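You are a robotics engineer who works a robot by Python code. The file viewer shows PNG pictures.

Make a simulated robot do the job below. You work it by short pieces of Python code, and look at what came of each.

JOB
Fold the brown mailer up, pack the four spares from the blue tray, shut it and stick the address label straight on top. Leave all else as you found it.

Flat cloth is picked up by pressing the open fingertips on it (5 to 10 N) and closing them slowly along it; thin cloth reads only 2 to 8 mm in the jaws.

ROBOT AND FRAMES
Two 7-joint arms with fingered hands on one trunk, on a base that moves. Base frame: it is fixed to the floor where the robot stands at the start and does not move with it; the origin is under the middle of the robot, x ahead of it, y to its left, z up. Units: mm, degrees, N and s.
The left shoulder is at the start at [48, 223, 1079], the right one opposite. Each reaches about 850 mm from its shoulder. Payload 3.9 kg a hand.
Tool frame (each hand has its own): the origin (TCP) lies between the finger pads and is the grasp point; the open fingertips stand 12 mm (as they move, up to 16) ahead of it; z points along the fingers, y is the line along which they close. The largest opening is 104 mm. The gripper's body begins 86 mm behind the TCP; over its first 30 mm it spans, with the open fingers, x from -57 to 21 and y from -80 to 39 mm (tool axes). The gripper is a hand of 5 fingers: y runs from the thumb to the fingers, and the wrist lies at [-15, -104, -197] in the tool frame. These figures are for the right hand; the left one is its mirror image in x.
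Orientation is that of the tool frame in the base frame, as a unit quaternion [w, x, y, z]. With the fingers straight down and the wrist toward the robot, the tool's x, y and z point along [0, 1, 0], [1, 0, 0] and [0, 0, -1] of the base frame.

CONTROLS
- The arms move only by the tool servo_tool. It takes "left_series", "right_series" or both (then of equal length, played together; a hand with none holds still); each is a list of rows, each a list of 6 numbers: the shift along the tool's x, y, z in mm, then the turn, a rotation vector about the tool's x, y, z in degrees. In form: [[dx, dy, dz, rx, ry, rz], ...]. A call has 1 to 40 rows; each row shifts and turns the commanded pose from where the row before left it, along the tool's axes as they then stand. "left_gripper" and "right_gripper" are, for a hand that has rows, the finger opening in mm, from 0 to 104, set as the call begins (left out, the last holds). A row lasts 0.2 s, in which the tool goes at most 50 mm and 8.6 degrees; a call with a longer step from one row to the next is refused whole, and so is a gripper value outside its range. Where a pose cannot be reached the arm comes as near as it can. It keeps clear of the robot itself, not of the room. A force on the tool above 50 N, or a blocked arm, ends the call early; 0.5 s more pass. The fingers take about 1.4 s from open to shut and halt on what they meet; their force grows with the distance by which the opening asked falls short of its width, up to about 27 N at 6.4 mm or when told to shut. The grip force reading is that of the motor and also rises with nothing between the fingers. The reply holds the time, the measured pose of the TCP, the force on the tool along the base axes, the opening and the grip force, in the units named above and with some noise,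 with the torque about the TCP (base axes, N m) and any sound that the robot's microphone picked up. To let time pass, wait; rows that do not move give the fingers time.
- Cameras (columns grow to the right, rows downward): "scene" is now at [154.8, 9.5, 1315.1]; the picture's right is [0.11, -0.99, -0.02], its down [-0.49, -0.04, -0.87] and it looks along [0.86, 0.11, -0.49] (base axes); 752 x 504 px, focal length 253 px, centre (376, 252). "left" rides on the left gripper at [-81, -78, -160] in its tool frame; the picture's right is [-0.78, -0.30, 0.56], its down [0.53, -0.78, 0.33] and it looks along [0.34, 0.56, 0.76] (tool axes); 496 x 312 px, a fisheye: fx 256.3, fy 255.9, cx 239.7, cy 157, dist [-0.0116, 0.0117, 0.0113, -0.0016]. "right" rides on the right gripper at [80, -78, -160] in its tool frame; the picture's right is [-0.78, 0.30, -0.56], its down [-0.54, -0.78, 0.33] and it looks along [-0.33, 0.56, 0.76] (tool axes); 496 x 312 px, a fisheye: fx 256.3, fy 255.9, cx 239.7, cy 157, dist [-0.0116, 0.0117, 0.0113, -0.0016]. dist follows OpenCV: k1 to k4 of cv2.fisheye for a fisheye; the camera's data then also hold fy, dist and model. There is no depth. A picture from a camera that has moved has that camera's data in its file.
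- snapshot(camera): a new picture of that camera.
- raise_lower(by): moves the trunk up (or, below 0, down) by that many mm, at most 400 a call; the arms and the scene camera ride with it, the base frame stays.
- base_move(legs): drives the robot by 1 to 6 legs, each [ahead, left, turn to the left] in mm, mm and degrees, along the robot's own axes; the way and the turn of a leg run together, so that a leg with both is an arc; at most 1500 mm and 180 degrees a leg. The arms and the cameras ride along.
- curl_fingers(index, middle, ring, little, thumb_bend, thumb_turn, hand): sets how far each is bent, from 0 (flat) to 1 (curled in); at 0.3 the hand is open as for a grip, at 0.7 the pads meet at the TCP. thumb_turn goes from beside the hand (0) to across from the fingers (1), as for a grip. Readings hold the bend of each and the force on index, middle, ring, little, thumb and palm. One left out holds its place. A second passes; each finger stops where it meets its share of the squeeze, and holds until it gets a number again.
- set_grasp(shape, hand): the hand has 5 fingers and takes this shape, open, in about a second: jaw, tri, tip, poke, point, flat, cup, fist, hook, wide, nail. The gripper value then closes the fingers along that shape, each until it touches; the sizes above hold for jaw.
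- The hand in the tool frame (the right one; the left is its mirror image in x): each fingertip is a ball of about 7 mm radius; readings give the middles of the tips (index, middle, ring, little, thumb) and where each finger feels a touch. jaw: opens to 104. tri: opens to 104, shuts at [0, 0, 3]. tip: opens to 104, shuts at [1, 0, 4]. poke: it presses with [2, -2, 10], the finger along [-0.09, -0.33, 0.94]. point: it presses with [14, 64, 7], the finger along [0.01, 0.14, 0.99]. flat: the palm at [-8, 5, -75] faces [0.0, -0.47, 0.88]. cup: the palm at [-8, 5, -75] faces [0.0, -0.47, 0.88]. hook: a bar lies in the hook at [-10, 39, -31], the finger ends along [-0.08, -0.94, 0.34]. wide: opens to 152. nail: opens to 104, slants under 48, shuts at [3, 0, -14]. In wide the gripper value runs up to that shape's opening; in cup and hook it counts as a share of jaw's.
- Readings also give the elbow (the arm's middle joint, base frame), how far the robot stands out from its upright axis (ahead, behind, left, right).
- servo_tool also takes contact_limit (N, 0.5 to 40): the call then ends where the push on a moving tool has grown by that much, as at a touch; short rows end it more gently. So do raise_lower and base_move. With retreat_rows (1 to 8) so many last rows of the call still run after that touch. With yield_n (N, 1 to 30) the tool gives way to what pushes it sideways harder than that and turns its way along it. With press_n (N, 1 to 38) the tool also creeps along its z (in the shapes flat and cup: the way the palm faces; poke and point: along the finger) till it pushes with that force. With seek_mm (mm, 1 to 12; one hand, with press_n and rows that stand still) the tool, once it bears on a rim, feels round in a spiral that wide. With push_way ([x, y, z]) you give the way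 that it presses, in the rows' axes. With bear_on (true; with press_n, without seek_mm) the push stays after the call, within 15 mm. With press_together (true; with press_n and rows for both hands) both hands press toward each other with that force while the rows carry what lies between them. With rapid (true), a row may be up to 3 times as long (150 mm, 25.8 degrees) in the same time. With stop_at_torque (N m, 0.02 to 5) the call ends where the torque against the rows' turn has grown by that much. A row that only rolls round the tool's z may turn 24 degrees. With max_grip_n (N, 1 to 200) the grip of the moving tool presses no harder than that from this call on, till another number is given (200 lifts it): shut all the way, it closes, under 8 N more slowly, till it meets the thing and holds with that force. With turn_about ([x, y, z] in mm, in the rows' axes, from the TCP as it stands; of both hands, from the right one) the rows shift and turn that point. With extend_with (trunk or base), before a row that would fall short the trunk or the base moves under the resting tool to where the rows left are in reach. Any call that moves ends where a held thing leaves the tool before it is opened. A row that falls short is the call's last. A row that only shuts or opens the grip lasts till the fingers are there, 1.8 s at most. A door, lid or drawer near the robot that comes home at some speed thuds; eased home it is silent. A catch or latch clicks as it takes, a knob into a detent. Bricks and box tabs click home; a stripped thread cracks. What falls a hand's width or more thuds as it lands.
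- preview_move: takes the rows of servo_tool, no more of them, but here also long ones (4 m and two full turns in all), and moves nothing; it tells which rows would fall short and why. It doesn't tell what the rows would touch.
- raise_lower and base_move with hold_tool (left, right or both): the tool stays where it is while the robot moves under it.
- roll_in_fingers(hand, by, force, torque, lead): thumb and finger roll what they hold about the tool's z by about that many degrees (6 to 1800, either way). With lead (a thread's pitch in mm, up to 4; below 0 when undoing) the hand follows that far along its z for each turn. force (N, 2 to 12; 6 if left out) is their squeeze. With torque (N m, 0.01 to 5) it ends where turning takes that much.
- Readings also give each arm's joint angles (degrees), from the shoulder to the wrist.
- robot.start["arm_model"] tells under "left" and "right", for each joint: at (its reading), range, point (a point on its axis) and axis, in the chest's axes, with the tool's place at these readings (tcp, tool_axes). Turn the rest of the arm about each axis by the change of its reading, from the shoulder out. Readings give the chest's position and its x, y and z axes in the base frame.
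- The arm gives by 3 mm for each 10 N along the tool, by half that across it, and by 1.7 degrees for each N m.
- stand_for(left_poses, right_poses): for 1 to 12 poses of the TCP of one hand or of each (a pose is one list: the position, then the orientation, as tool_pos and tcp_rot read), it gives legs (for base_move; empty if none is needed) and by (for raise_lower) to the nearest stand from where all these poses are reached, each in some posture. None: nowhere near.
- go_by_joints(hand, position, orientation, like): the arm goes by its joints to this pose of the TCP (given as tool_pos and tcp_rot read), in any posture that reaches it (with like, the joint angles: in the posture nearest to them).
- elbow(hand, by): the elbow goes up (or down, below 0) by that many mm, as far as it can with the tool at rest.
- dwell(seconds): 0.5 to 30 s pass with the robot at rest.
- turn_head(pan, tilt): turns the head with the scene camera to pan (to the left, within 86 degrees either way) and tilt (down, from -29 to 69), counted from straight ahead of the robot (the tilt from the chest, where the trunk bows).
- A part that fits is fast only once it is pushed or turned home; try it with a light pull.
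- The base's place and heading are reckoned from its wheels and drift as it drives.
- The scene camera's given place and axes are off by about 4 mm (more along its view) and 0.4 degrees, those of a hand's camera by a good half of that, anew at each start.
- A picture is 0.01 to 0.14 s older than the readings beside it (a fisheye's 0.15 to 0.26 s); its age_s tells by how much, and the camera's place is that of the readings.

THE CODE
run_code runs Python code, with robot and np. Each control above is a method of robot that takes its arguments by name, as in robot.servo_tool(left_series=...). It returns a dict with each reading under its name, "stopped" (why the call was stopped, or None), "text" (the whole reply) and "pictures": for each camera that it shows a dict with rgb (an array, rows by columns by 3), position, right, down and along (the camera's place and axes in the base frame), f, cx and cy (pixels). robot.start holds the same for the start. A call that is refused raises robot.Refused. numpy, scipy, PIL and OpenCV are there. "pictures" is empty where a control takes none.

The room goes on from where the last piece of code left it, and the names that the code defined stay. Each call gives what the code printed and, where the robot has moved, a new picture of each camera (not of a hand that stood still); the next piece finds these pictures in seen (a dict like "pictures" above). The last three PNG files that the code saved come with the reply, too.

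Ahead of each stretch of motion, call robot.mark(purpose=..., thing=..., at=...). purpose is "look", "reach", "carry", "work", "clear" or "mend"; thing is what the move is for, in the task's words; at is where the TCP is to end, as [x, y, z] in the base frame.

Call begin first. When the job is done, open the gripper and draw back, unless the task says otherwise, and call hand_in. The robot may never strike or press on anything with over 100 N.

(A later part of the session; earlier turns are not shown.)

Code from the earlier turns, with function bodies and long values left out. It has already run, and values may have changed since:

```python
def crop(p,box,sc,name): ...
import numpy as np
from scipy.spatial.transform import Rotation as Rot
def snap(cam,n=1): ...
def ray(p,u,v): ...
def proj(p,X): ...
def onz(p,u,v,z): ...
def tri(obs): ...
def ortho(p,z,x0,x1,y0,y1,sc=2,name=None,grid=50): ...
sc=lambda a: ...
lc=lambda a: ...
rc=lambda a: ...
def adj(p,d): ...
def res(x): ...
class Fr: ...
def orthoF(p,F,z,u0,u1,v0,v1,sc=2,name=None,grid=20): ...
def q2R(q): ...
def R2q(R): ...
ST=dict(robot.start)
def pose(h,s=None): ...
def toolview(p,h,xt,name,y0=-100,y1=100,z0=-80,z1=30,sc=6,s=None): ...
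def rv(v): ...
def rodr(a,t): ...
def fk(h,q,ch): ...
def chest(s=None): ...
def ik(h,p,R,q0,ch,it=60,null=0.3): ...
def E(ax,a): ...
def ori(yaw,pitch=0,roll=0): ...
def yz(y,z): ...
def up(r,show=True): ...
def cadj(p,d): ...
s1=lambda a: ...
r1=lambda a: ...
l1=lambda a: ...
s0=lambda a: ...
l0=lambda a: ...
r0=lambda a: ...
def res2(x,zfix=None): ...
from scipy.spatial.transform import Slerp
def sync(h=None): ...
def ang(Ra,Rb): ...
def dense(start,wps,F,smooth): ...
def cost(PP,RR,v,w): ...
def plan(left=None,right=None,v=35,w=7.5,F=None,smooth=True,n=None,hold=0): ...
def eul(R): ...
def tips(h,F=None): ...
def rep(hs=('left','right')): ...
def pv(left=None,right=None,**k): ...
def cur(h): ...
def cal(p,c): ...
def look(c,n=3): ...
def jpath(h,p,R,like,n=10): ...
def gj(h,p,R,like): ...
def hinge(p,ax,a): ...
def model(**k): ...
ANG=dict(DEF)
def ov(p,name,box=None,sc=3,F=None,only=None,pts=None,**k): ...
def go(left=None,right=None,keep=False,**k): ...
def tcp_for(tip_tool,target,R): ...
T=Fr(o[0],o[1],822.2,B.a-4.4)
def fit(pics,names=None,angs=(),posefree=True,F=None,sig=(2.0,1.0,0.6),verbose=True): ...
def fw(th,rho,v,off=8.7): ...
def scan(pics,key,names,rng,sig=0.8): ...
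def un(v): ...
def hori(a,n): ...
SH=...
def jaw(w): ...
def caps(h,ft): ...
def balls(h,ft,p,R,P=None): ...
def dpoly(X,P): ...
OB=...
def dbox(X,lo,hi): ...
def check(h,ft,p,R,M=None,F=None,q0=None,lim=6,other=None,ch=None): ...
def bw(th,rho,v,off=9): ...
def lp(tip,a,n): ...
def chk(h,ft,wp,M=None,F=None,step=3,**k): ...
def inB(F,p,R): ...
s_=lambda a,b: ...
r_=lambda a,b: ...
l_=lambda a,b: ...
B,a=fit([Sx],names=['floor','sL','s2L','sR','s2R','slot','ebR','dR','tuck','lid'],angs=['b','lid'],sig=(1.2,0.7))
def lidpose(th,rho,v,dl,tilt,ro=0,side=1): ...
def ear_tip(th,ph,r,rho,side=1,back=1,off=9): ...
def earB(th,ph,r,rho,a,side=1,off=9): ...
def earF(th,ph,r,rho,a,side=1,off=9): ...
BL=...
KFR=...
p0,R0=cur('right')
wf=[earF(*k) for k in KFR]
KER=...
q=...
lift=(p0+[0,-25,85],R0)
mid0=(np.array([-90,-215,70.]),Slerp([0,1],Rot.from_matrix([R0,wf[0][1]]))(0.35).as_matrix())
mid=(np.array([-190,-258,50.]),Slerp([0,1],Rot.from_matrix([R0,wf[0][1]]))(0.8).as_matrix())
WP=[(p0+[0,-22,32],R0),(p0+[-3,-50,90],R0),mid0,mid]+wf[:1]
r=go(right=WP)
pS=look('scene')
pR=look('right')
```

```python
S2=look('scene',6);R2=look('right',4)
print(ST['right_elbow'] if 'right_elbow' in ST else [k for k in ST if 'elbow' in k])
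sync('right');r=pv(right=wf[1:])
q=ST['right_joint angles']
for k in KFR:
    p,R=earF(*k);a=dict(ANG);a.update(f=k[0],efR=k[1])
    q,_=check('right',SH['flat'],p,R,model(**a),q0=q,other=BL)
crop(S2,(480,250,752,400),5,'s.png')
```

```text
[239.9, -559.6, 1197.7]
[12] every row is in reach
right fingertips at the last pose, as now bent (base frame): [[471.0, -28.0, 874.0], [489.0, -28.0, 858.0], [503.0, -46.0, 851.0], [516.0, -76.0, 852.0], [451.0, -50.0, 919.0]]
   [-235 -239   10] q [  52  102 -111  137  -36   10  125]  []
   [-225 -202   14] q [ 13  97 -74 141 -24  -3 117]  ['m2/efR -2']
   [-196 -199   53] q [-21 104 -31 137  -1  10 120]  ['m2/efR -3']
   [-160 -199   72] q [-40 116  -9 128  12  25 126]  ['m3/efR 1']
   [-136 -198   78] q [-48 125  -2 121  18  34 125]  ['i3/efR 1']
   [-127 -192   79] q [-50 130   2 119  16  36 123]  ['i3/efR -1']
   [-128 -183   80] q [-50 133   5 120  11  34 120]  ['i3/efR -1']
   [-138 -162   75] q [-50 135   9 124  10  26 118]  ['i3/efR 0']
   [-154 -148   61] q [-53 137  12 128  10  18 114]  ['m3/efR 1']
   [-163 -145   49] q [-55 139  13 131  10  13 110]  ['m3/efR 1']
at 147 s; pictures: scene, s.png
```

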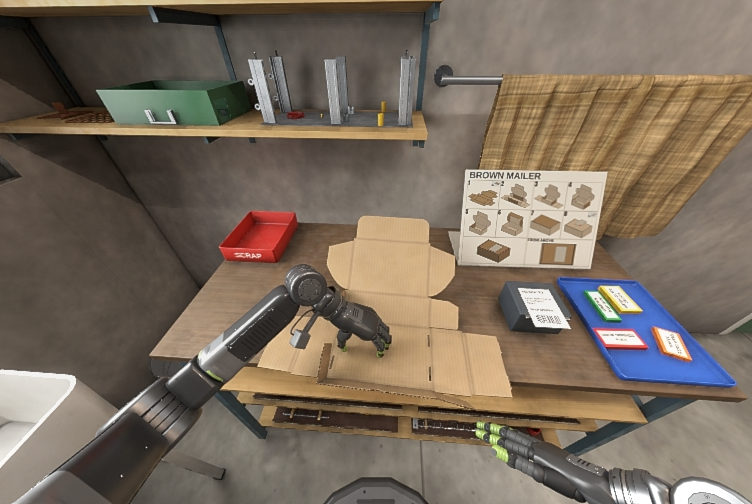

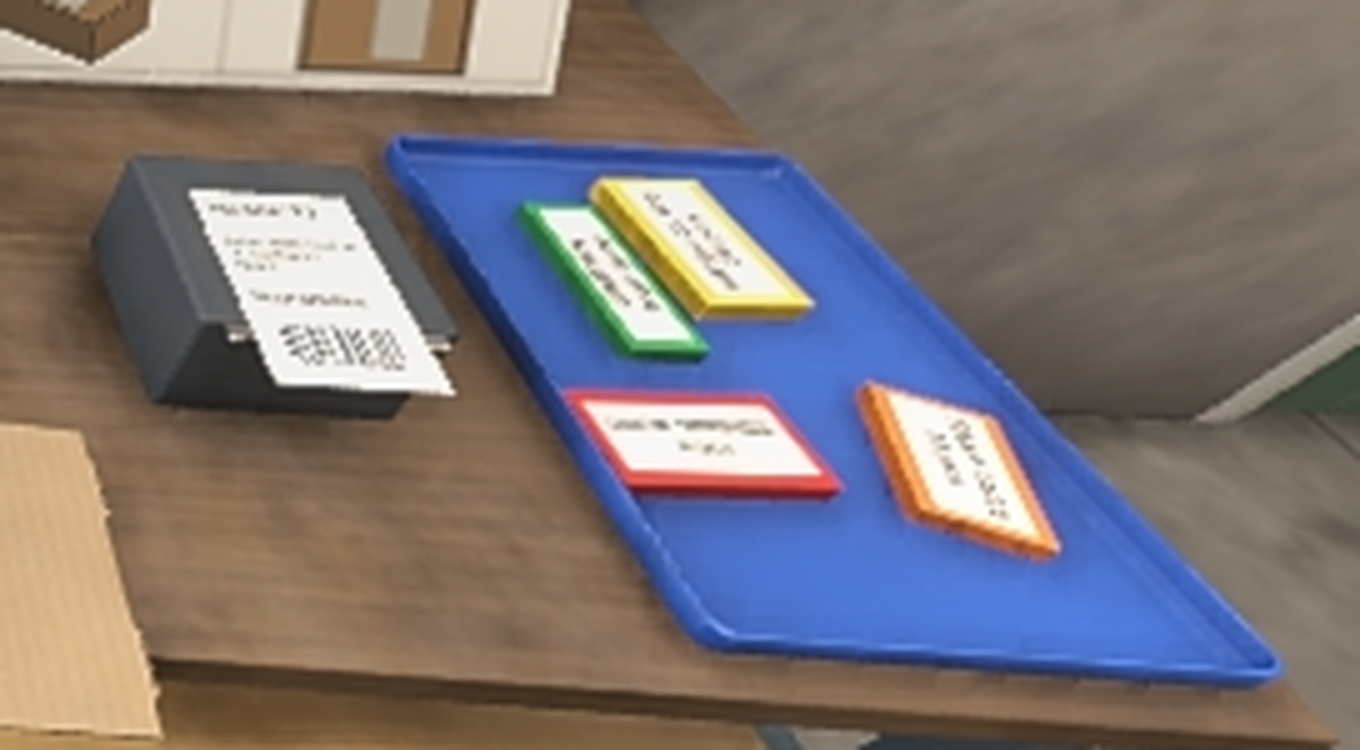

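```python
def jchk(h,ft,p,R,like,n=10,M=None,other=None):
    q1,ep,er,P=ik(h,B.w(p),B.R@R,like,chest());q0=np.array(ST[h+'_joint angles'])
    print('q1',np.round(q1),round(ep),round(er))
    for s in np.linspace(0,1,n+1):
        q=q0+(q1-q0)*s;t,Rr,P,A=fk(h,q,chest())
        N,X,r=balls(h,ft,t,Rr,P);out=[]
        for nn,Pp in (M or model(**ANG)).items():
            if nn.startswith('slot'):continue
            d=dpoly(B.l(X),Pp)-r-1;i=d.argmin()
            if d[i]<15: out.append('%s/%s %.0f'%(N[i],nn,d[i]))
        for nn,(lo,hi) in OB.items():
            d=dbox(T.l(X),lo,hi)-r;i=d.argmin()
            if d[i]<20: out.append('%s/%s %.0f'%(N[i],nn,d[i]))
        print('  ',B.l(t),'mid',B.l(t+Rr@(np.array(SH['flat'][1])*[(-1 if h=='left' else 1),1,1])),'elbow',B.l(P[3]),out)
    return q1
jchk('right',SH['flat'],*wf[0],[-30,45,10,136,85,-55,0])
jchk('right',SH['flat'],*wf[0],[0,70,-45,136,60,-25,30])
```

```text
q1 [-45.  22.  33. 137.  84. -80. -16.] 0 0
   [-237.5 -240.9    9.7] mid [-136.1 -201.9   10.1] elbow [-379.9 -576.9  374.7] []
   [-183.1 -199.7   29.1] mid [ -86.6 -156.3   53.8] elbow [-334.7 -577.4  356.9] ['i3/efR 10']
   [-133.9 -156.9   48.2] mid [ -42.8 -117.5   92.4] elbow [-300.4 -572.   325.3] []
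   [ -91.4 -124.1   63.4] mid [ -3.5 -93.6 119.4] elbow [-281.1 -561.8  284. ] []
   [ -58.7 -108.1   68.9] mid [ 29.8 -87.1 128.3] elbow [-278.9 -547.6  238.2] []
   [ -40.9 -109.8   61.2] mid [ 51.9 -95.7 115.8] elbow [-294.3 -530.4  193.3] []
   [ -43.4 -125.1   42.1] mid [  55.7 -113.6   85.2] elbow [-326.2 -510.6  154.3] []
   [ -68.1 -148.4   19.6] mid [  36.2 -134.9   46.8] elbow [-371.8 -488.4  126. ] []
   [-112.2 -176.1    2.8] mid [  -6.2 -156.1   15. ] elbow [-427.5 -463.8  111.9] ['r3/sR -1', 'l3/s1R 5', 'l3/s2R 1', 'r3/table 2']
   [-169.8 -206.5   -1.3] mid [ -65.3 -177.1    2.2] elbow [-488.5 -436.6  114.3] ['t3/efR -2', 'm3/sR -6', 'r3/s1R -6', 'l3/s2R -8', 'm3/table 14']
   [-234.8 -238.9   10.5] mid [-133.4 -200.1   15. ] elbow [-549.3 -406.1  134.2] []
q1 [-16. 105. -52. 137.  54.  14.  38.] 0 0
   [-237.5 -240.9    9.7] mid [-136.1 -201.9   10.1] elbow [-379.9 -576.9  374.7] []
   [-245.1 -242.4   13.1] mid [-144.5 -201.4   12.2] elbow [-374.8 -576.4  383.8] []
   [-250.3 -243.1   16.8] mid [-150.4 -200.5   15.5] elbow [-368.3 -575.7  392.2] []
   [-253.2 -243.    20.4] mid [-153.8 -199.4   19.4] elbow [-360.7 -574.8  399.6] []
   [-254.  -242.4   23.4] mid [-154.7 -198.3   23.1] elbow [-352.1 -573.7  405.9] []
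   [-252.9 -241.5   25.4] mid [-153.5 -197.5   26.2] elbow [-342.6 -572.5  411. ] []
   [-250.2 -240.5   26. ] mid [-150.7 -197.1   28.1] elbow [-332.4 -571.1  414.7] []
   [-246.5 -239.6   25. ] mid [-146.6 -197.2   28.2] elbow [-321.7 -569.6  416.9] []
   [-242.3 -239.    22.1] mid [-141.9 -197.7   26.2] elbow [-310.7 -568.   417.6] []
   [-238.2 -238.7   17.3] mid [-137.3 -198.7   21.9] elbow [-299.7 -566.3  416.8] []
   [-234.8 -238.9   10.5] mid [-133.4 -200.1   15. ] elbow [-288.7 -564.5  414.3] []
at 147 s; pictures: none, as the robot has not moved
```

```python
p,R=wf[-1];print(B.w(np.array(SH['flat'])@R.T+p))
for k in (3,5,7):
    r=pv(right=wf[1:k]);p,R=wf[k-1];print(B.w(np.array(SH['flat'])@R.T+p)[1])
```

```text
[[472.5 -30.1 878.7]
 [489.1 -30.4 860.2]
 [502.8 -49.9 851.9]
 [516.5 -80.3 854.3]
 [449.8 -55.1 920.2]]
[4] every row is in reach
right fingertips at the last pose, as now bent (base frame): [[483.0, -126.0, 876.0], [496.0, -133.0, 856.0], [496.0, -154.0, 844.0], [489.0, -186.0, 840.0], [460.0, -143.0, 922.0]]
[ 495.9 -135.8  858.5]
[6] every row is in reach
right fingertips at the last pose, as now bent (base frame): [[535.0, -111.0, 882.0], [544.0, -115.0, 858.0], [543.0, -136.0, 846.0], [539.0, -169.0, 842.0], [526.0, -130.0, 931.0]]
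[ 543.8 -118.5  860.9]
[9] every row is in reach
right fingertips at the last pose, as now bent (base frame): [[525.0, -74.0, 897.0], [539.0, -75.0, 877.0], [547.0, -96.0, 866.0], [553.0, -127.0, 862.0], [511.0, -96.0, 945.0]]
[538.6 -78.3 879. ]
at 147 s; pictures: scene
```

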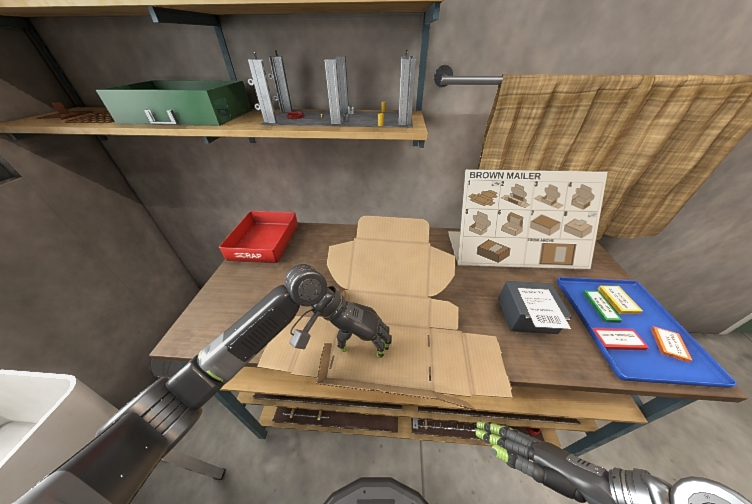

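```python
robot.mark(purpose="work",thing="fold in the front right ear",at=[float(a) for a in B.w(wf[7][0])])
r=go(right=wf[1:8],v=20,w=4)
pS=look('scene');pR=look('right');pL=look('left')
ov(pS,'s.png',(280,260,560,460),4.5,f=54,efR=128)
ov(pL,'l.png',None,2.5,f=54,efR=128)
```

```text
t 153.8 stopped: None
  ! left_touch: [[-9.8, 45.4, 12.3], [9.2, 44.5, 12.6], -, -, [-4.1, -49.1, 10.9]]
  ! right_touch: [[14.1, 97.2, -19.3], -, -, -, -]
right tcp [-135.4 -158.8   75.5] ypr [ 42.8 -17.3  43.2] err [2.3 3.6 1. ] 0.4 F [ 0.3 -0.3  0.5] w 0.0 ff [0.7, 0.1, 0.1, 0.0, 0.0, 0.1]
   idx [-70.9 -83.8  78.7] mid [-60.  -85.6  58.1] thumb [ -91.9 -105.3  123.4] q [-52 131  13 125  -2  25 128]
at 154 s; pictures: scene, right, s.png, l.png
```

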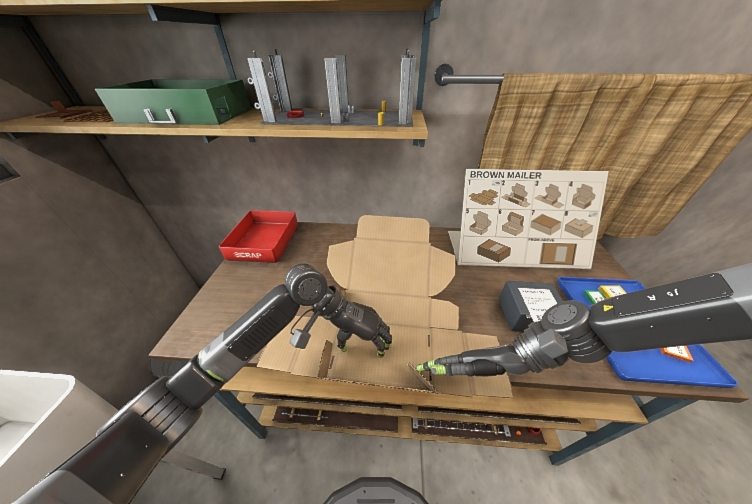

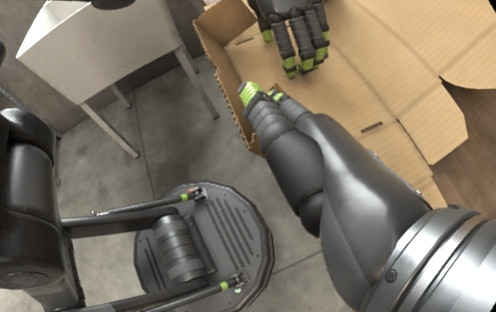

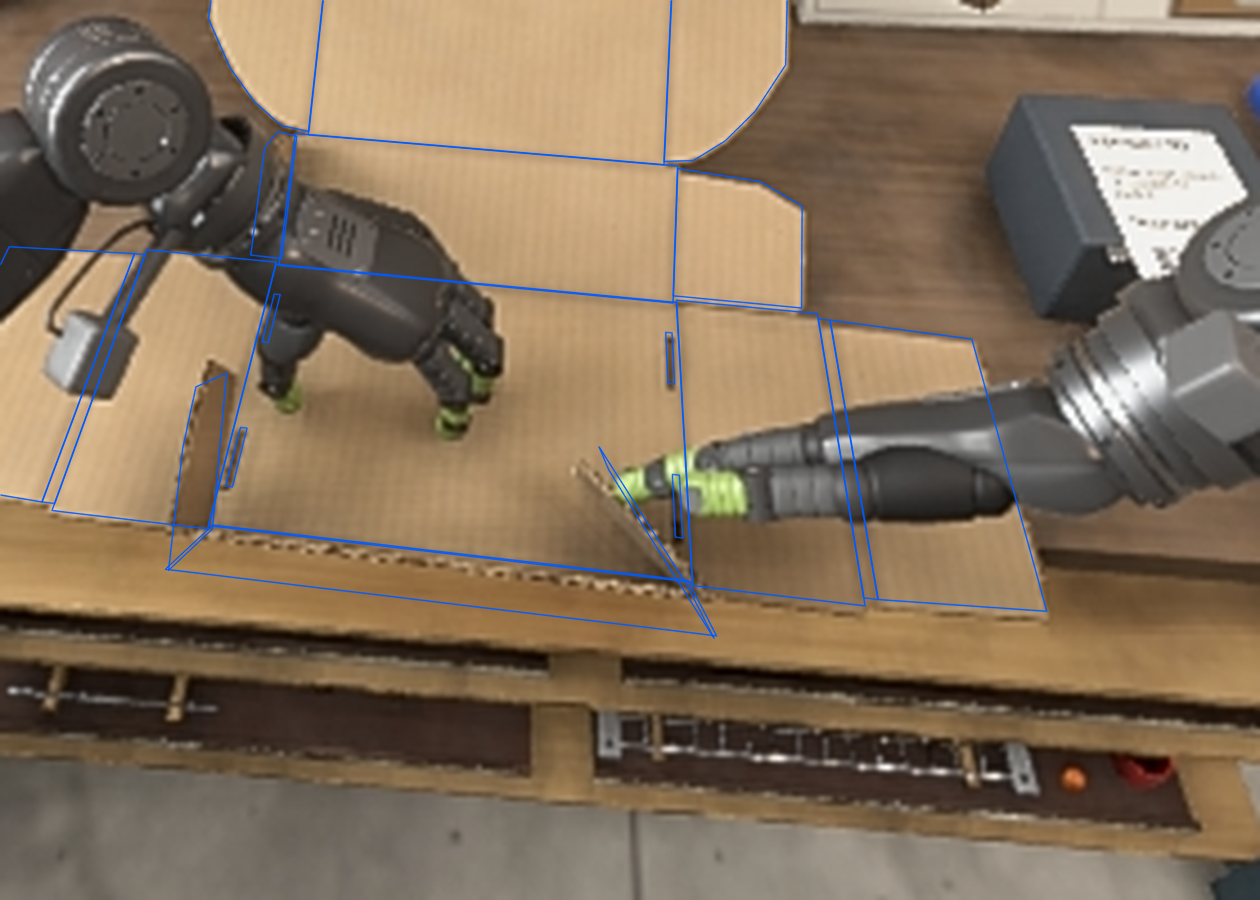

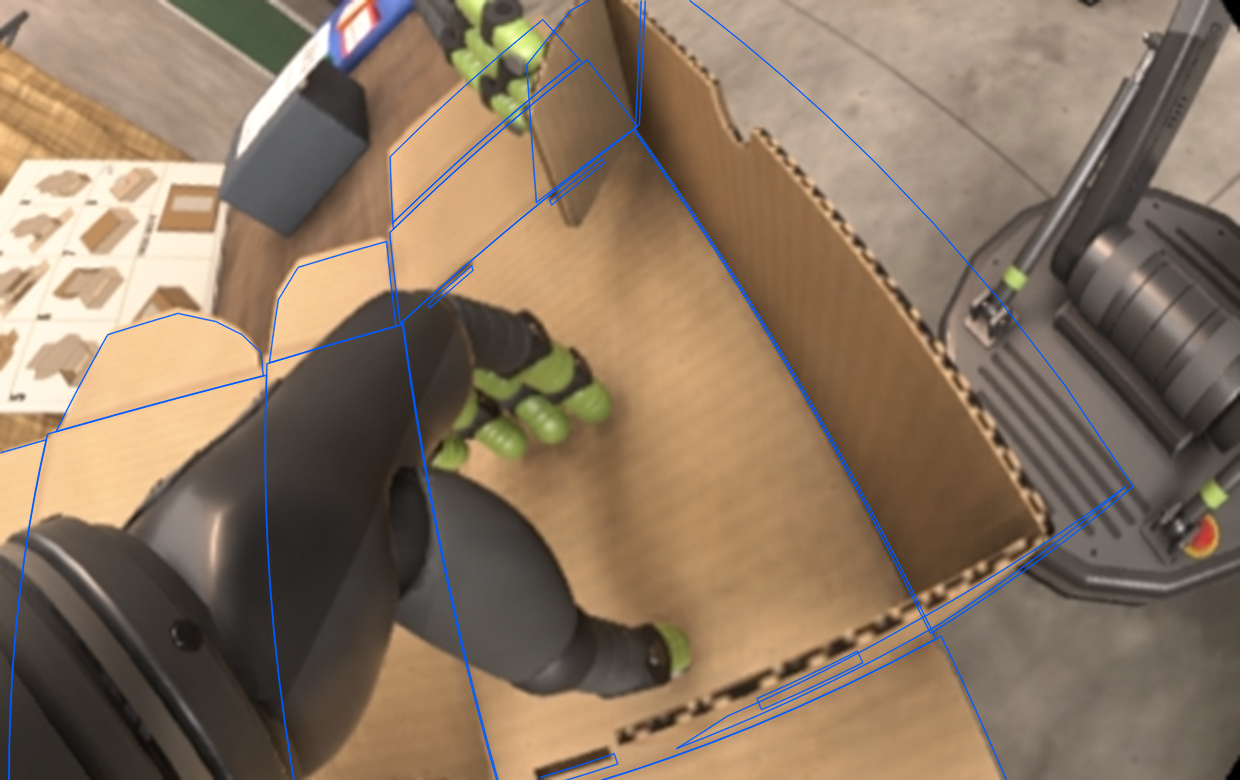

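```python
K2=[(52,150,54,33,(0,-0.76,-0.64),-1,9),(46,170,54,33,(0,-0.74,-0.66),-1,9)]
w2=[earF(*k) for k in K2]
robot.mark(purpose="work",thing="fold in the front right ear",at=[float(a) for a in B.w(w2[-1][0])])
r=go(right=w2,v=15,w=4)
pS=look('scene');pR=look('right');pL=look('left')
ov(pS,'s.png',(280,260,560,460),4.5,f=52,efR=167)
ov(pL,'l.png',None,2.5,f=52,efR=167)
```

```text
t 155.0 stopped: None
  ! left_touch: [[-10.5, 45.4, 11.8], [8.8, 45.3, 11.8], -, -, [-4.0, -48.8, 11.1]]
  ! right_touch: [-, [-9.8, 103.4, -12.4], -, -, -]
right tcp [-161.2 -143.2   49.4] ypr [ 47.  -16.2  37. ] err [-1.1 -1.9 -0.5] 0.4 F [ 1.1 -1.5  0.2] w 96.2 ff [0.1, 1.9, 0.1, 0.0, 0.0, 0.1]
   idx [-102.3  -62.6   53.6] mid [-88.6 -67.3  33.3] thumb [-125.2  -84.2   97. ] q [-56 136  15 130  -3  13 126]
at 155 s; pictures: scene, right, s.png, l.png
```

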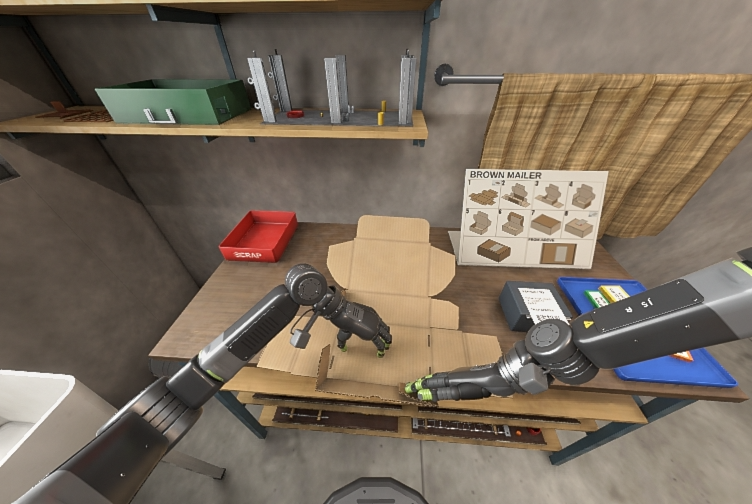

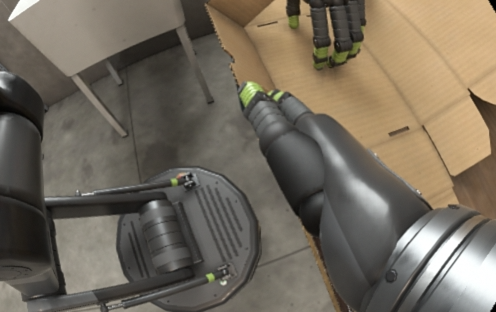

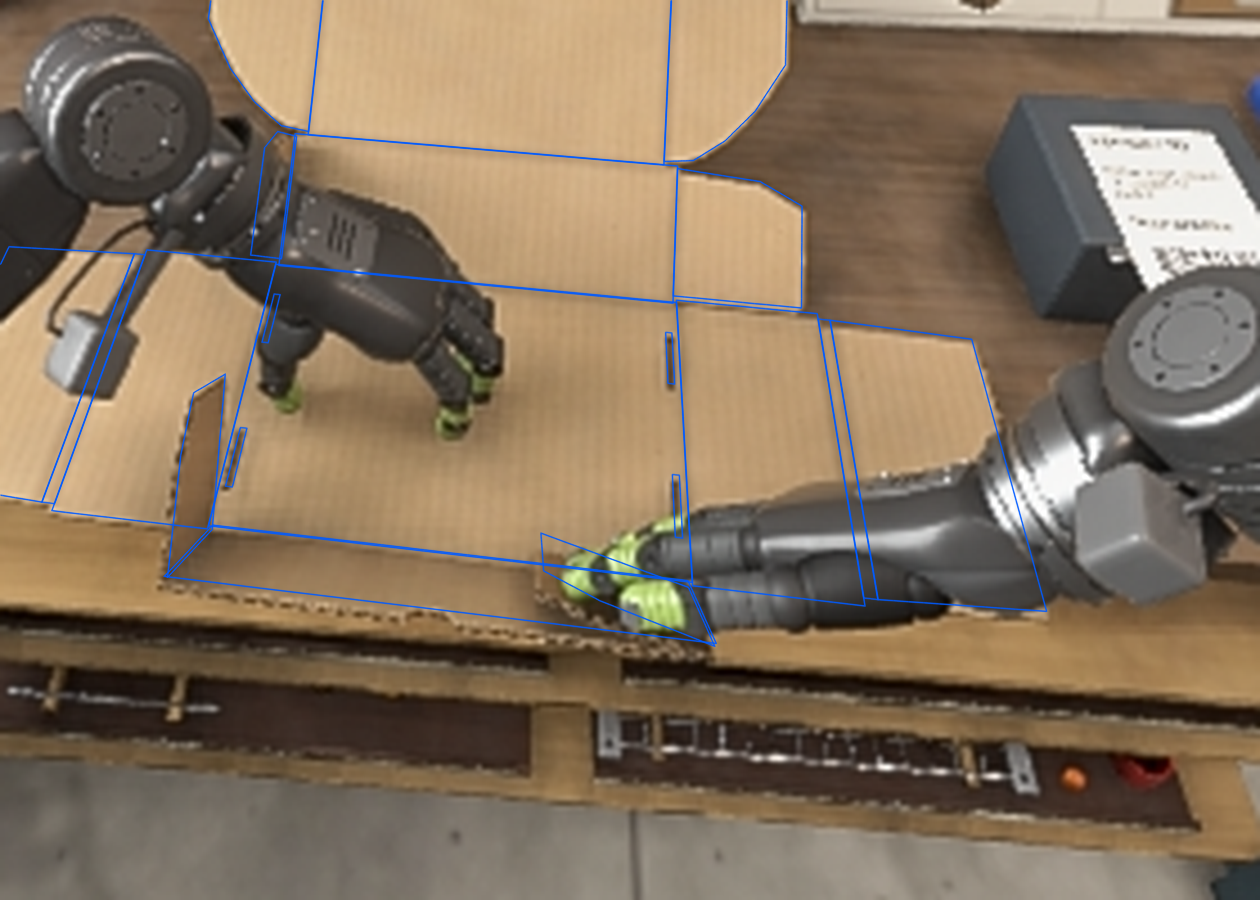

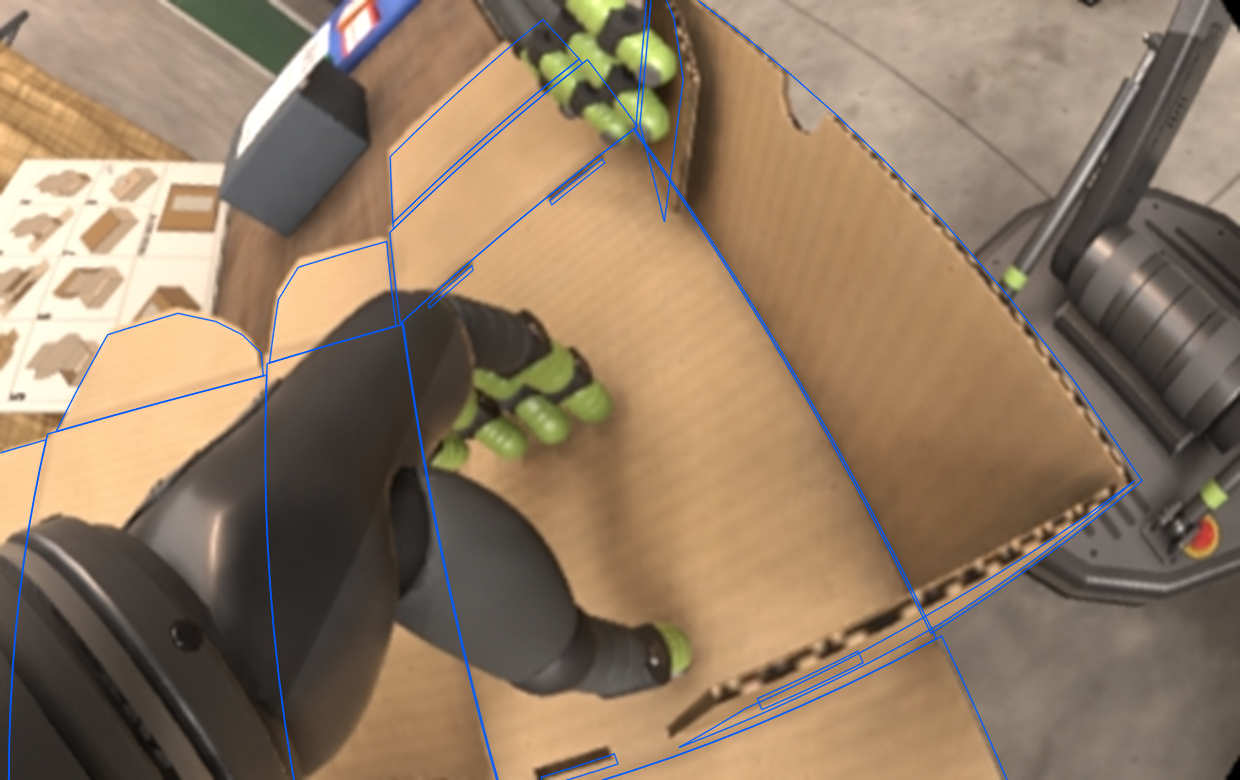

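```python
ANG.update(f=57,efR=88)
rel=[earF(54,140,54,38,(0,-0.77,-0.63),-1,10),earF(58,105,54,42,(0,-0.8,-0.6),-1,12),earF(58,85,54,50,(0,-0.8,-0.6),-1,32)]
we=[earB(*k) for k in KER]
def slerpR(A,B_,s): return Slerp([0,1],Rot.from_matrix([A,B_]))(s).as_matrix()
RMt=np.array(SH['flat'][1])
tipA=rel[-1][0]+rel[-1][1]@RMt;tipB=we[0][0]+we[0][1]@RMt;print(tipA,tipB)
tw=[(0.35,[-10,-185,62]),(0.7,[70,-215,50]),(1.0,tipB+[-4,-12,14])]
tr=[(tcp_for(RMt,t,slerpR(rel[-1][1],we[0][1],s)),slerpR(rel[-1][1],we[0][1],s)) for s,t in tw]
sync('right');r=pv(right=rel+tr+we[:1])
chk('right',SH['flat'],rel+tr+we[:1],step=1,other=BL)
r=pv(right=rel+tr+we)
print(B.w(we[-1][0]+we[-1][1]@RMt))
```

```text
[ -59.2 -151.6   68.4] [ 133.  -199.    18.2]
[16] every row is in reach
right fingertips at the last pose, as now bent (base frame): [[737.0, -151.0, 857.0], [722.0, -145.0, 838.0], [700.0, -154.0, 832.0], [673.0, -172.0, 835.0], [744.0, -180.0, 901.0]]
   [-142 -154   73] q [-51 134  11 126   6  23 123]  ['m2/efR -8']
   [-131 -185   82] q [-47 131   5 122   6  32 120]  ['m3/efR -8']
   [-138 -219   85] q [-42 128  -2 121   3  37 119]  []
   [-137 -224   89] q [-41 127  -4 120   5  40 122]  []
   [-129 -225   94] q [-42 126  -5 117   9  42 124]  []
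   [-119 -225   99] q [-43 126  -5 115  14  45 127]  []
   [-106 -226  105] q [-45 126  -6 113  18  48 130]  []
   [ -92 -226  109] q [-46 127  -6 111  23  50 133]  []
   [ -72 -227  114] q [-48 128  -5 108  28  53 136]  []
   [ -49 -228  119] q [-50 129  -5 104  33  56 141]  []
   [ -25 -229  123] q [-53 131  -4 101  37  58 146]  []
   [  -2 -229  125] q [-55 132  -3  99  42  60 150]  []
   [  25 -227  126] q [-57 134  -2  96  47  61 156]  []
   [  52 -222  127] q [-59 136  -1  94  52  61 162]  ['palm/label 10']
   [  72 -215  127] q [-60 137   0  93  57  59 167]  []
   [  81 -199  113] q [-64 138   3  93  60  57 167]  ['r3/table 7']
[32] right hand would fall short: row 31, 32 (row 31: joint 2, 7 at its end (1 is at the shoulder); short by 7.0 mm and 2.0 degrees; another posture of the arm reaches the last pose; with extend_with the robot looks for a place from which the rows are in reach)
right fingertips at the last pose, as now bent (base frame): [[692.0, -12.0, 875.0], [675.0, -14.0, 856.0], [657.0, -29.0, 852.0], [636.0, -53.0, 859.0], [707.0, -31.0, 922.0]]
[678.2 -16.9 858.3]
at 155 s; pictures: scene
```

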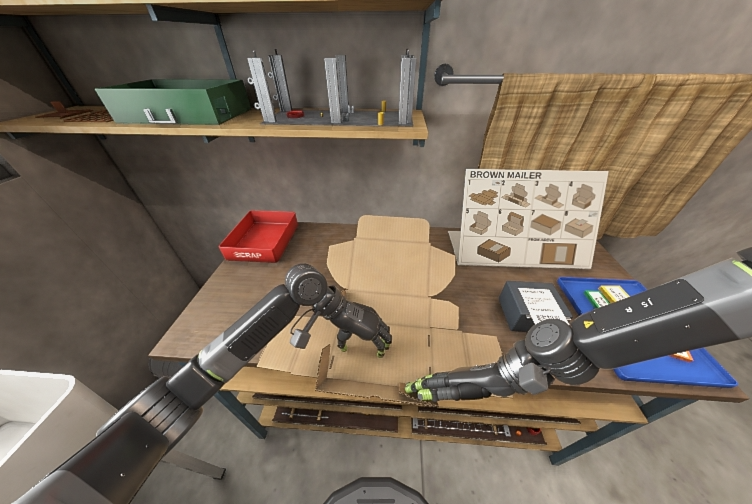

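```python
t1=np.array([-40,-185,95.]);R1_=slerpR(rel[-1][1],we[0][1],0.15)
wp=rel+[(tcp_for(RMt,t1,R1_),R1_)]
robot.mark(purpose="clear",thing="front right ear",at=[float(a) for a in B.w(wp[-1][0])])
r=go(right=wp,v=28,w=6)
tB=tipB+[-12,-14,32];pB=tcp_for(RMt,tB,we[0][1])
jchk('right',SH['flat'],pB,we[0][1],[16,51,-15,92,115,-61,70])
pS=look('scene');pL=look('left')
ov(pS,'s.png',(280,260,560,460),4.5)
ov(pL,'l.png',None,2.5)
```

```text
t 156.8 stopped: None
  ! left_touch: [[-10.4, 46.2, 12.2], [8.2, 45.2, 11.9], -, -, [-3.5, -48.4, 10.6]]
right tcp [-126.3 -241.6  120.7] ypr [ 22.5 -29.3  52.7] err [ 0.7  1.9 -2.7] 0.6 F [0.2 1.2 0.1] w 0.2 ff [0.0, 0.0, 0.0, 0.1, 0.1, 0.1]
   idx [ -47.5 -179.4  115. ] mid [ -39.8 -182.6   91.4] thumb [ -64.4 -201.4  160.6] q [-33 122  -8 117   0  46 134]
q1 [ 12.  48.  -3.  98. 110. -68.  77.] 0 0
   [-126.5 -241.9  121. ] mid [ -39.8 -183.1   92.3] elbow [-211.6 -514.7  480.6] []
   [ -44.5 -236.   133.1] mid [  59.5 -205.4  126.4] elbow [-238.3 -537.4  457. ] []
   [  29.8 -255.4  150.4] mid [ 138.1 -258.   157.2] elbow [-262.1 -554.8  427.9] []
   [  87.2 -292.   162.2] mid [ 189.8 -326.2  172.1] elbow [-282.  -566.6  394.2] []
   [ 124.2 -332.4  161.4] mid [ 215.1 -391.8  164.1] elbow [-297.1 -572.4  357.2] []
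   [ 142.2 -362.4  146.8] mid [ 219.6 -437.4  134. ] elbow [-306.8 -572.3  318. ] []
   [ 145.1 -370.8  124. ] mid [ 210.8 -450.7   90.7] elbow [-310.8 -566.1  278.1] ['r3/disp 5']
   [ 137.5 -353.3  103.3] mid [ 194.7 -427.2   48. ] elbow [-309.1 -553.9  238.9] ['m2/disp -8', 'palm/label 1']
   [ 122.  -313.5   96.1] mid [ 174.9 -371.1   20.7] elbow [-301.8 -536.1  201.8] ['palm/disp -12', 'palm/label -15', 'r3/table 7']
   [  99.3 -262.1  109.9] mid [ 151.  -294.2   19.9] elbow [-289.6 -512.8  168.2] ['i1/disp -10', 'palm/label -15', 'r3/table 9']
   [  68.9 -213.1  145.5] mid [ 121.  -213.    50.2] elbow [-273.  -484.7  139.2] []
at 157 s; pictures: scene, right, s.png, l.png
```

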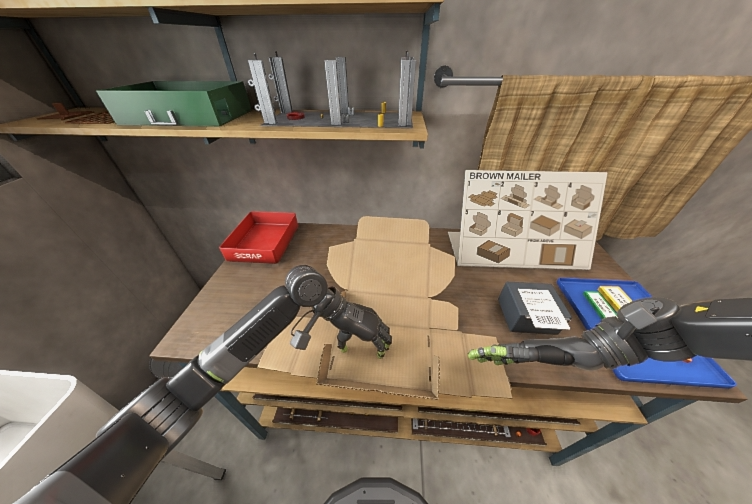

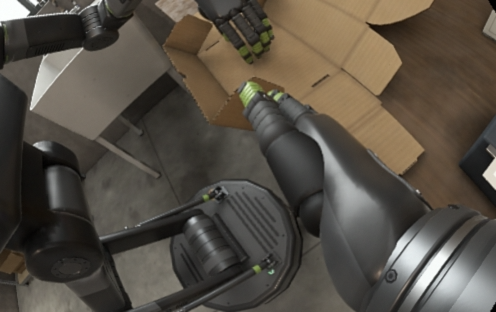

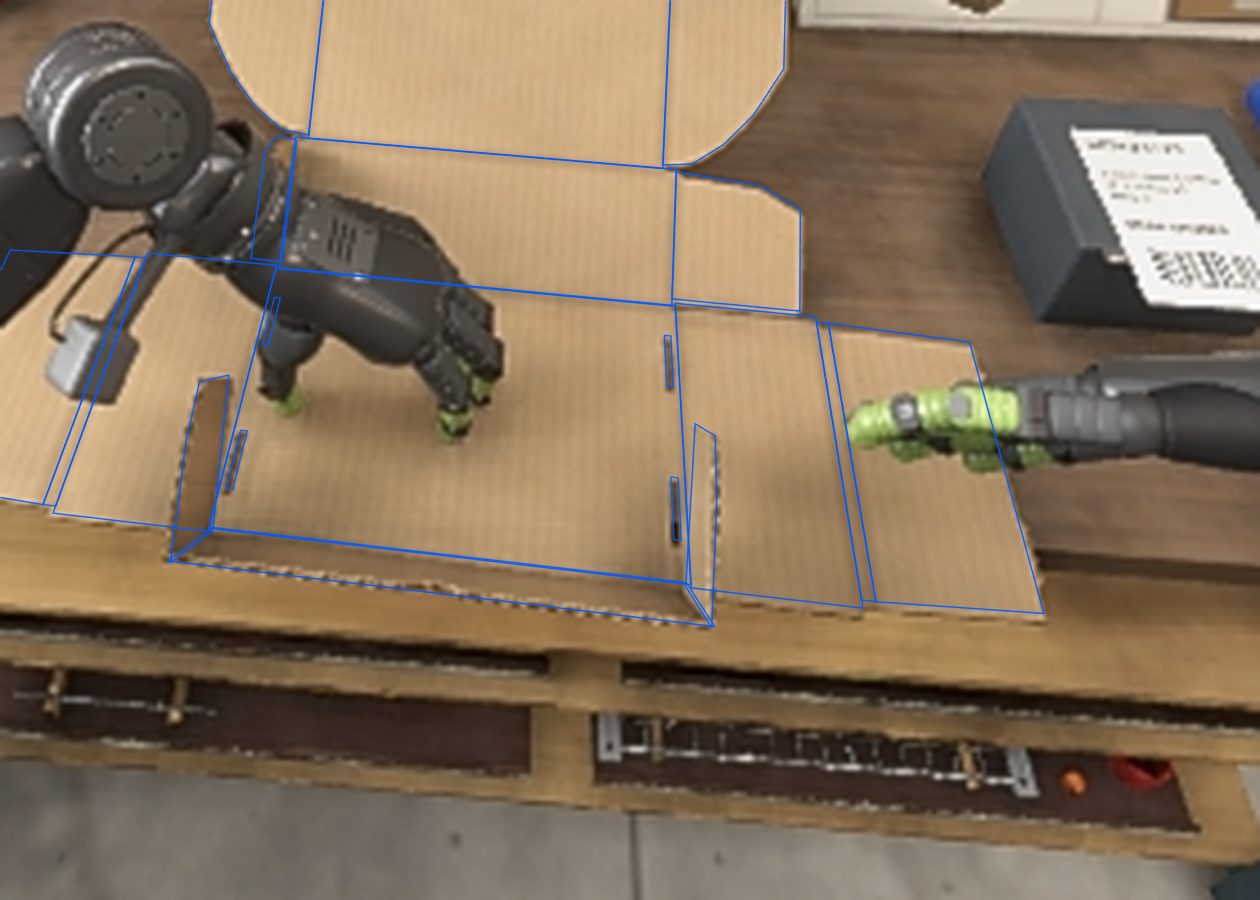

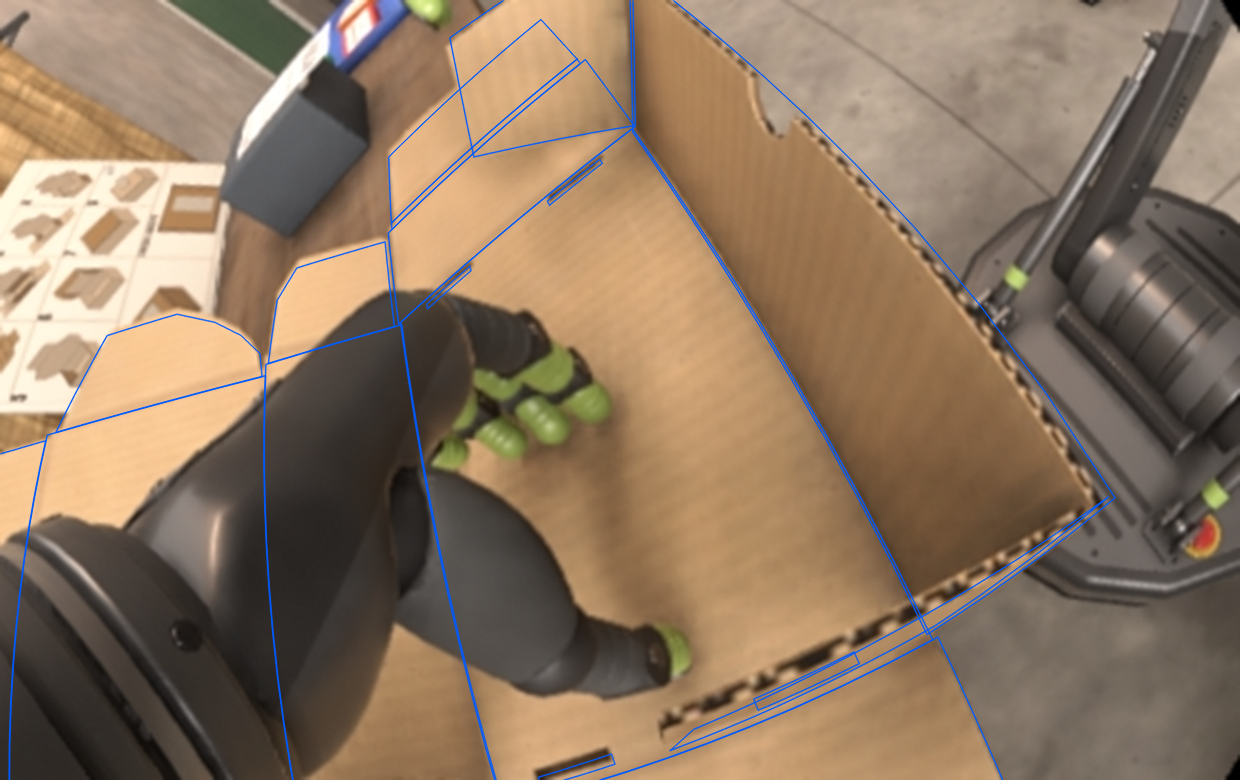

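```python
for t,s in (([40,-190,120],0.7),([0,-180,130],0.4),([60,-180,135],1.0)):
    Rg=slerpR(rel[-1][1],we[0][1],s);print(t,s)
    jchk('right',SH['flat'],tcp_for(RMt,t,Rg),Rg,[5,60,-10,100,105,-65,50])
```

```text
[40, -190, 120] 0.7
q1 [  2.  55.   7. 114. 117. -74.  61.] 0 0
   [-126.5 -241.9  121. ] mid [ -39.8 -183.1   92.3] elbow [-211.6 -514.7  480.6] []
   [ -52.5 -225.9  133.9] mid [  50.6 -192.1  127.9] elbow [-234.6 -535.1  459.1] []
   [  14.8 -234.1  150.9] mid [ 123.  -230.2  159.1] elbow [-255.9 -551.3  433.5] []
   [  66.3 -258.8  162.6] mid [ 171.4 -283.5  174.8] elbow [-274.7 -563.2  404.4] []
   [  97.7 -287.9  163.4] mid [ 195.2 -335.3  170.2] elbow [-290.4 -570.5  372.5] []
   [ 108.9 -308.5  153.6] mid [ 198.  -370.4  147.5] elbow [-302.7 -573.1  338.6] []
   [ 102.6 -311.6  139.3] mid [ 185.  -378.3  115.6] elbow [-311.2 -571.   303.4] ['l3/disp 14']
   [  82.2 -295.   129.8] mid [ 160.9 -356.1   86.7] elbow [-315.6 -564.2  267.9] ['l3/disp -8', 'l2/label 2']
   [  50.7 -263.8  134.2] mid [ 128.6 -308.9   73.4] elbow [-316.1 -552.7  233. ] ['r3/disp -8', 'l2/label -8']
   [  10.1 -229.2  156.6] mid [  88.5 -248.4   83.9] elbow [-312.6 -536.7  199.5] []
   [ -37.9 -204.   194.3] mid [  40. -190.  120.] elbow [-305.5 -516.5  168.3] []
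[0, -180, 130] 0.4
q1 [  1.  62.   5. 116. 121. -79.  35.] 0 0
   [-126.5 -241.9  121. ] mid [ -39.8 -183.1   92.3] elbow [-211.6 -514.7  480.6] []
   [ -53.4 -226.6  131. ] mid [  49.  -190.7  127.6] elbow [-232.8 -533.3  461.7] []
   [  12.4 -235.3  144.1] mid [ 119.9 -226.8  157.4] elbow [-252.5 -548.5  439.4] []
   [  61.5 -260.2  151.3] mid [ 166.8 -277.4  171.6] elbow [-270.1 -560.2  414. ] []
   [  88.8 -288.9  147.9] mid [ 189.2 -326.1  165.9] elbow [-285.1 -568.2  386. ] []
   [  93.9 -308.4  134.9] mid [ 190.1 -358.1  143.1] elbow [-297.1 -572.4  356.1] []
   [  79.8 -310.4  119.2] mid [ 174.1 -363.7  112. ] elbow [-306.  -572.8  324.8] ['l3/disp 16']
   [  50.5 -293.5  110.3] mid [ 145.3 -340.    85. ] elbow [-311.4 -569.3  292.8] ['r3/disp -7', 'l3/label -2']
   [  10.2 -264.3  116.4] mid [ 106.3 -292.6   74.5] elbow [-313.4 -561.9  260.9] ['r3/disp -2', 'l3/label -8']
   [ -37.8 -234.4  140.7] mid [  57.8 -233.7   89.1] elbow [-311.9 -550.8  229.7] []
   [ -89.8 -216.6  178.9] mid [  -0. -180.  130.] elbow [-307.  -536.   199.9] []
[60, -180, 135] 1.0
q1 [  5.  57.   4. 119. 111. -61.  94.] 0 0
   [-126.5 -241.9  121. ] mid [ -39.8 -183.1   92.3] elbow [-211.6 -514.7  480.6] []
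   [ -60.4 -221.7  138.5] mid [  42.2 -187.8  127.4] elbow [-234.7 -534.8  460.1] []
   [   0.8 -222.2  160.6] mid [ 109.3 -217.3  159.2] elbow [-255.9 -550.8  435.5] []
   [  50.3 -237.5  179.4] mid [ 156.5 -260.6  178.5] elbow [-274.5 -562.7  407.2] []
   [  84.7 -258.7  189.7] mid [ 183.  -304.   180.5] elbow [-289.7 -570.1  376.1] []
   [ 103.3 -275.5  190.5] mid [ 191.1 -334.8  166.5] elbow [-301.3 -573.1  342.9] []
   [ 107.4 -280.2  185.3] mid [ 184.6 -343.7  142.9] elbow [-308.8 -571.4  308.5] []
   [  98.9 -268.9  180.6] mid [ 167.  -327.4  119.4] elbow [-312.1 -565.2  273.7] []
   [  79.  -243.6  183.8] mid [ 140.1 -288.6  106.1] elbow [-311.3 -554.5  239.4] []
   [  48.6 -210.8  200.1] mid [ 104.6 -235.5  110.4] elbow [-306.3 -539.4  206.7] []
   [   7.9 -180.1  230.3] mid [  60. -180.  135.] elbow [-297.6 -520.2  176.3] []
at 157 s; pictures: none, as the robot has not moved
```

```python
Rg=we[0][1];pg=tcp_for(RMt,[70,-185,165],Rg)
q1=jchk('right',SH['flat'],pg,Rg,[5,57,4,119,111,-61,94],n=8)
robot.mark(purpose="reach",thing="back right ear of the mailer",at=[float(a) for a in B.w(we[0][0])])
r=gj('right',pg,Rg,q1)
pS=look('scene');pR=look('right')
ov(pS,'s.png',(280,200,600,430),4)
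ov(pR,'r.png',None,2.5)
```

```text
q1 [ 11.  56.   5. 118. 111. -66.  99.] 0 0
   [-126.5 -241.9  121. ] mid [ -39.8 -183.1   92.3] elbow [-211.6 -514.7  480.6] []
   [ -38.3 -220.9  147.5] mid [  67.2 -195.6  140.9] elbow [-242.  -539.7  454.7] []
   [  37.8 -231.9  180.2] mid [ 145.6 -244.5  181.9] elbow [-268.1 -558.   421.7] []
   [  90.4 -259.9  203.3] mid [ 189.4 -304.2  198.3] elbow [-288.3 -569.2  383. ] []
   [ 117.1 -284.2  210.6] mid [ 202.5 -347.1  186.8] elbow [-301.6 -573.   340.6] []
   [ 121.  -287.9  207.4] mid [ 193.2 -353.4  159.5] elbow [-307.1 -569.3  296.3] []
   [ 105.2 -265.4  207.5] mid [ 167.5 -318.9  136.5] elbow [-304.8 -558.   252.5] []
   [  70.8 -225.   223.8] mid [ 127.  -255.2  135.9] elbow [-295.  -539.5  211.3] []
   [  17.9 -185.1  260.3] mid [  70. -185.  165.] elbow [-278.3 -514.2  174.7] []
t 160.4 stopped: None
  ! left_touch: [[-10.1, 45.6, 12.3], [7.3, 45.2, 12.2], -, -, [-3.2, -50.4, 11.0]]
right tcp [  17.4 -185.7  260.7] ypr [ -89.9 -100.6   34.3] err [-0.5 -0.5  0.4] 0.3 F [ 0.6 -0.1  0.1] w 0.2 ff [0.1, 0.0, 0.1, 0.0, 0.0, 0.1]
   idx [  83.  -191.5  186. ] mid [  69.8 -185.4  165.5] thumb [  86.7 -221.6  229.9] q [ 14  78 -13 118 132 -46  84]
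at 160 s; pictures: scene, right, s.png, r.png
```

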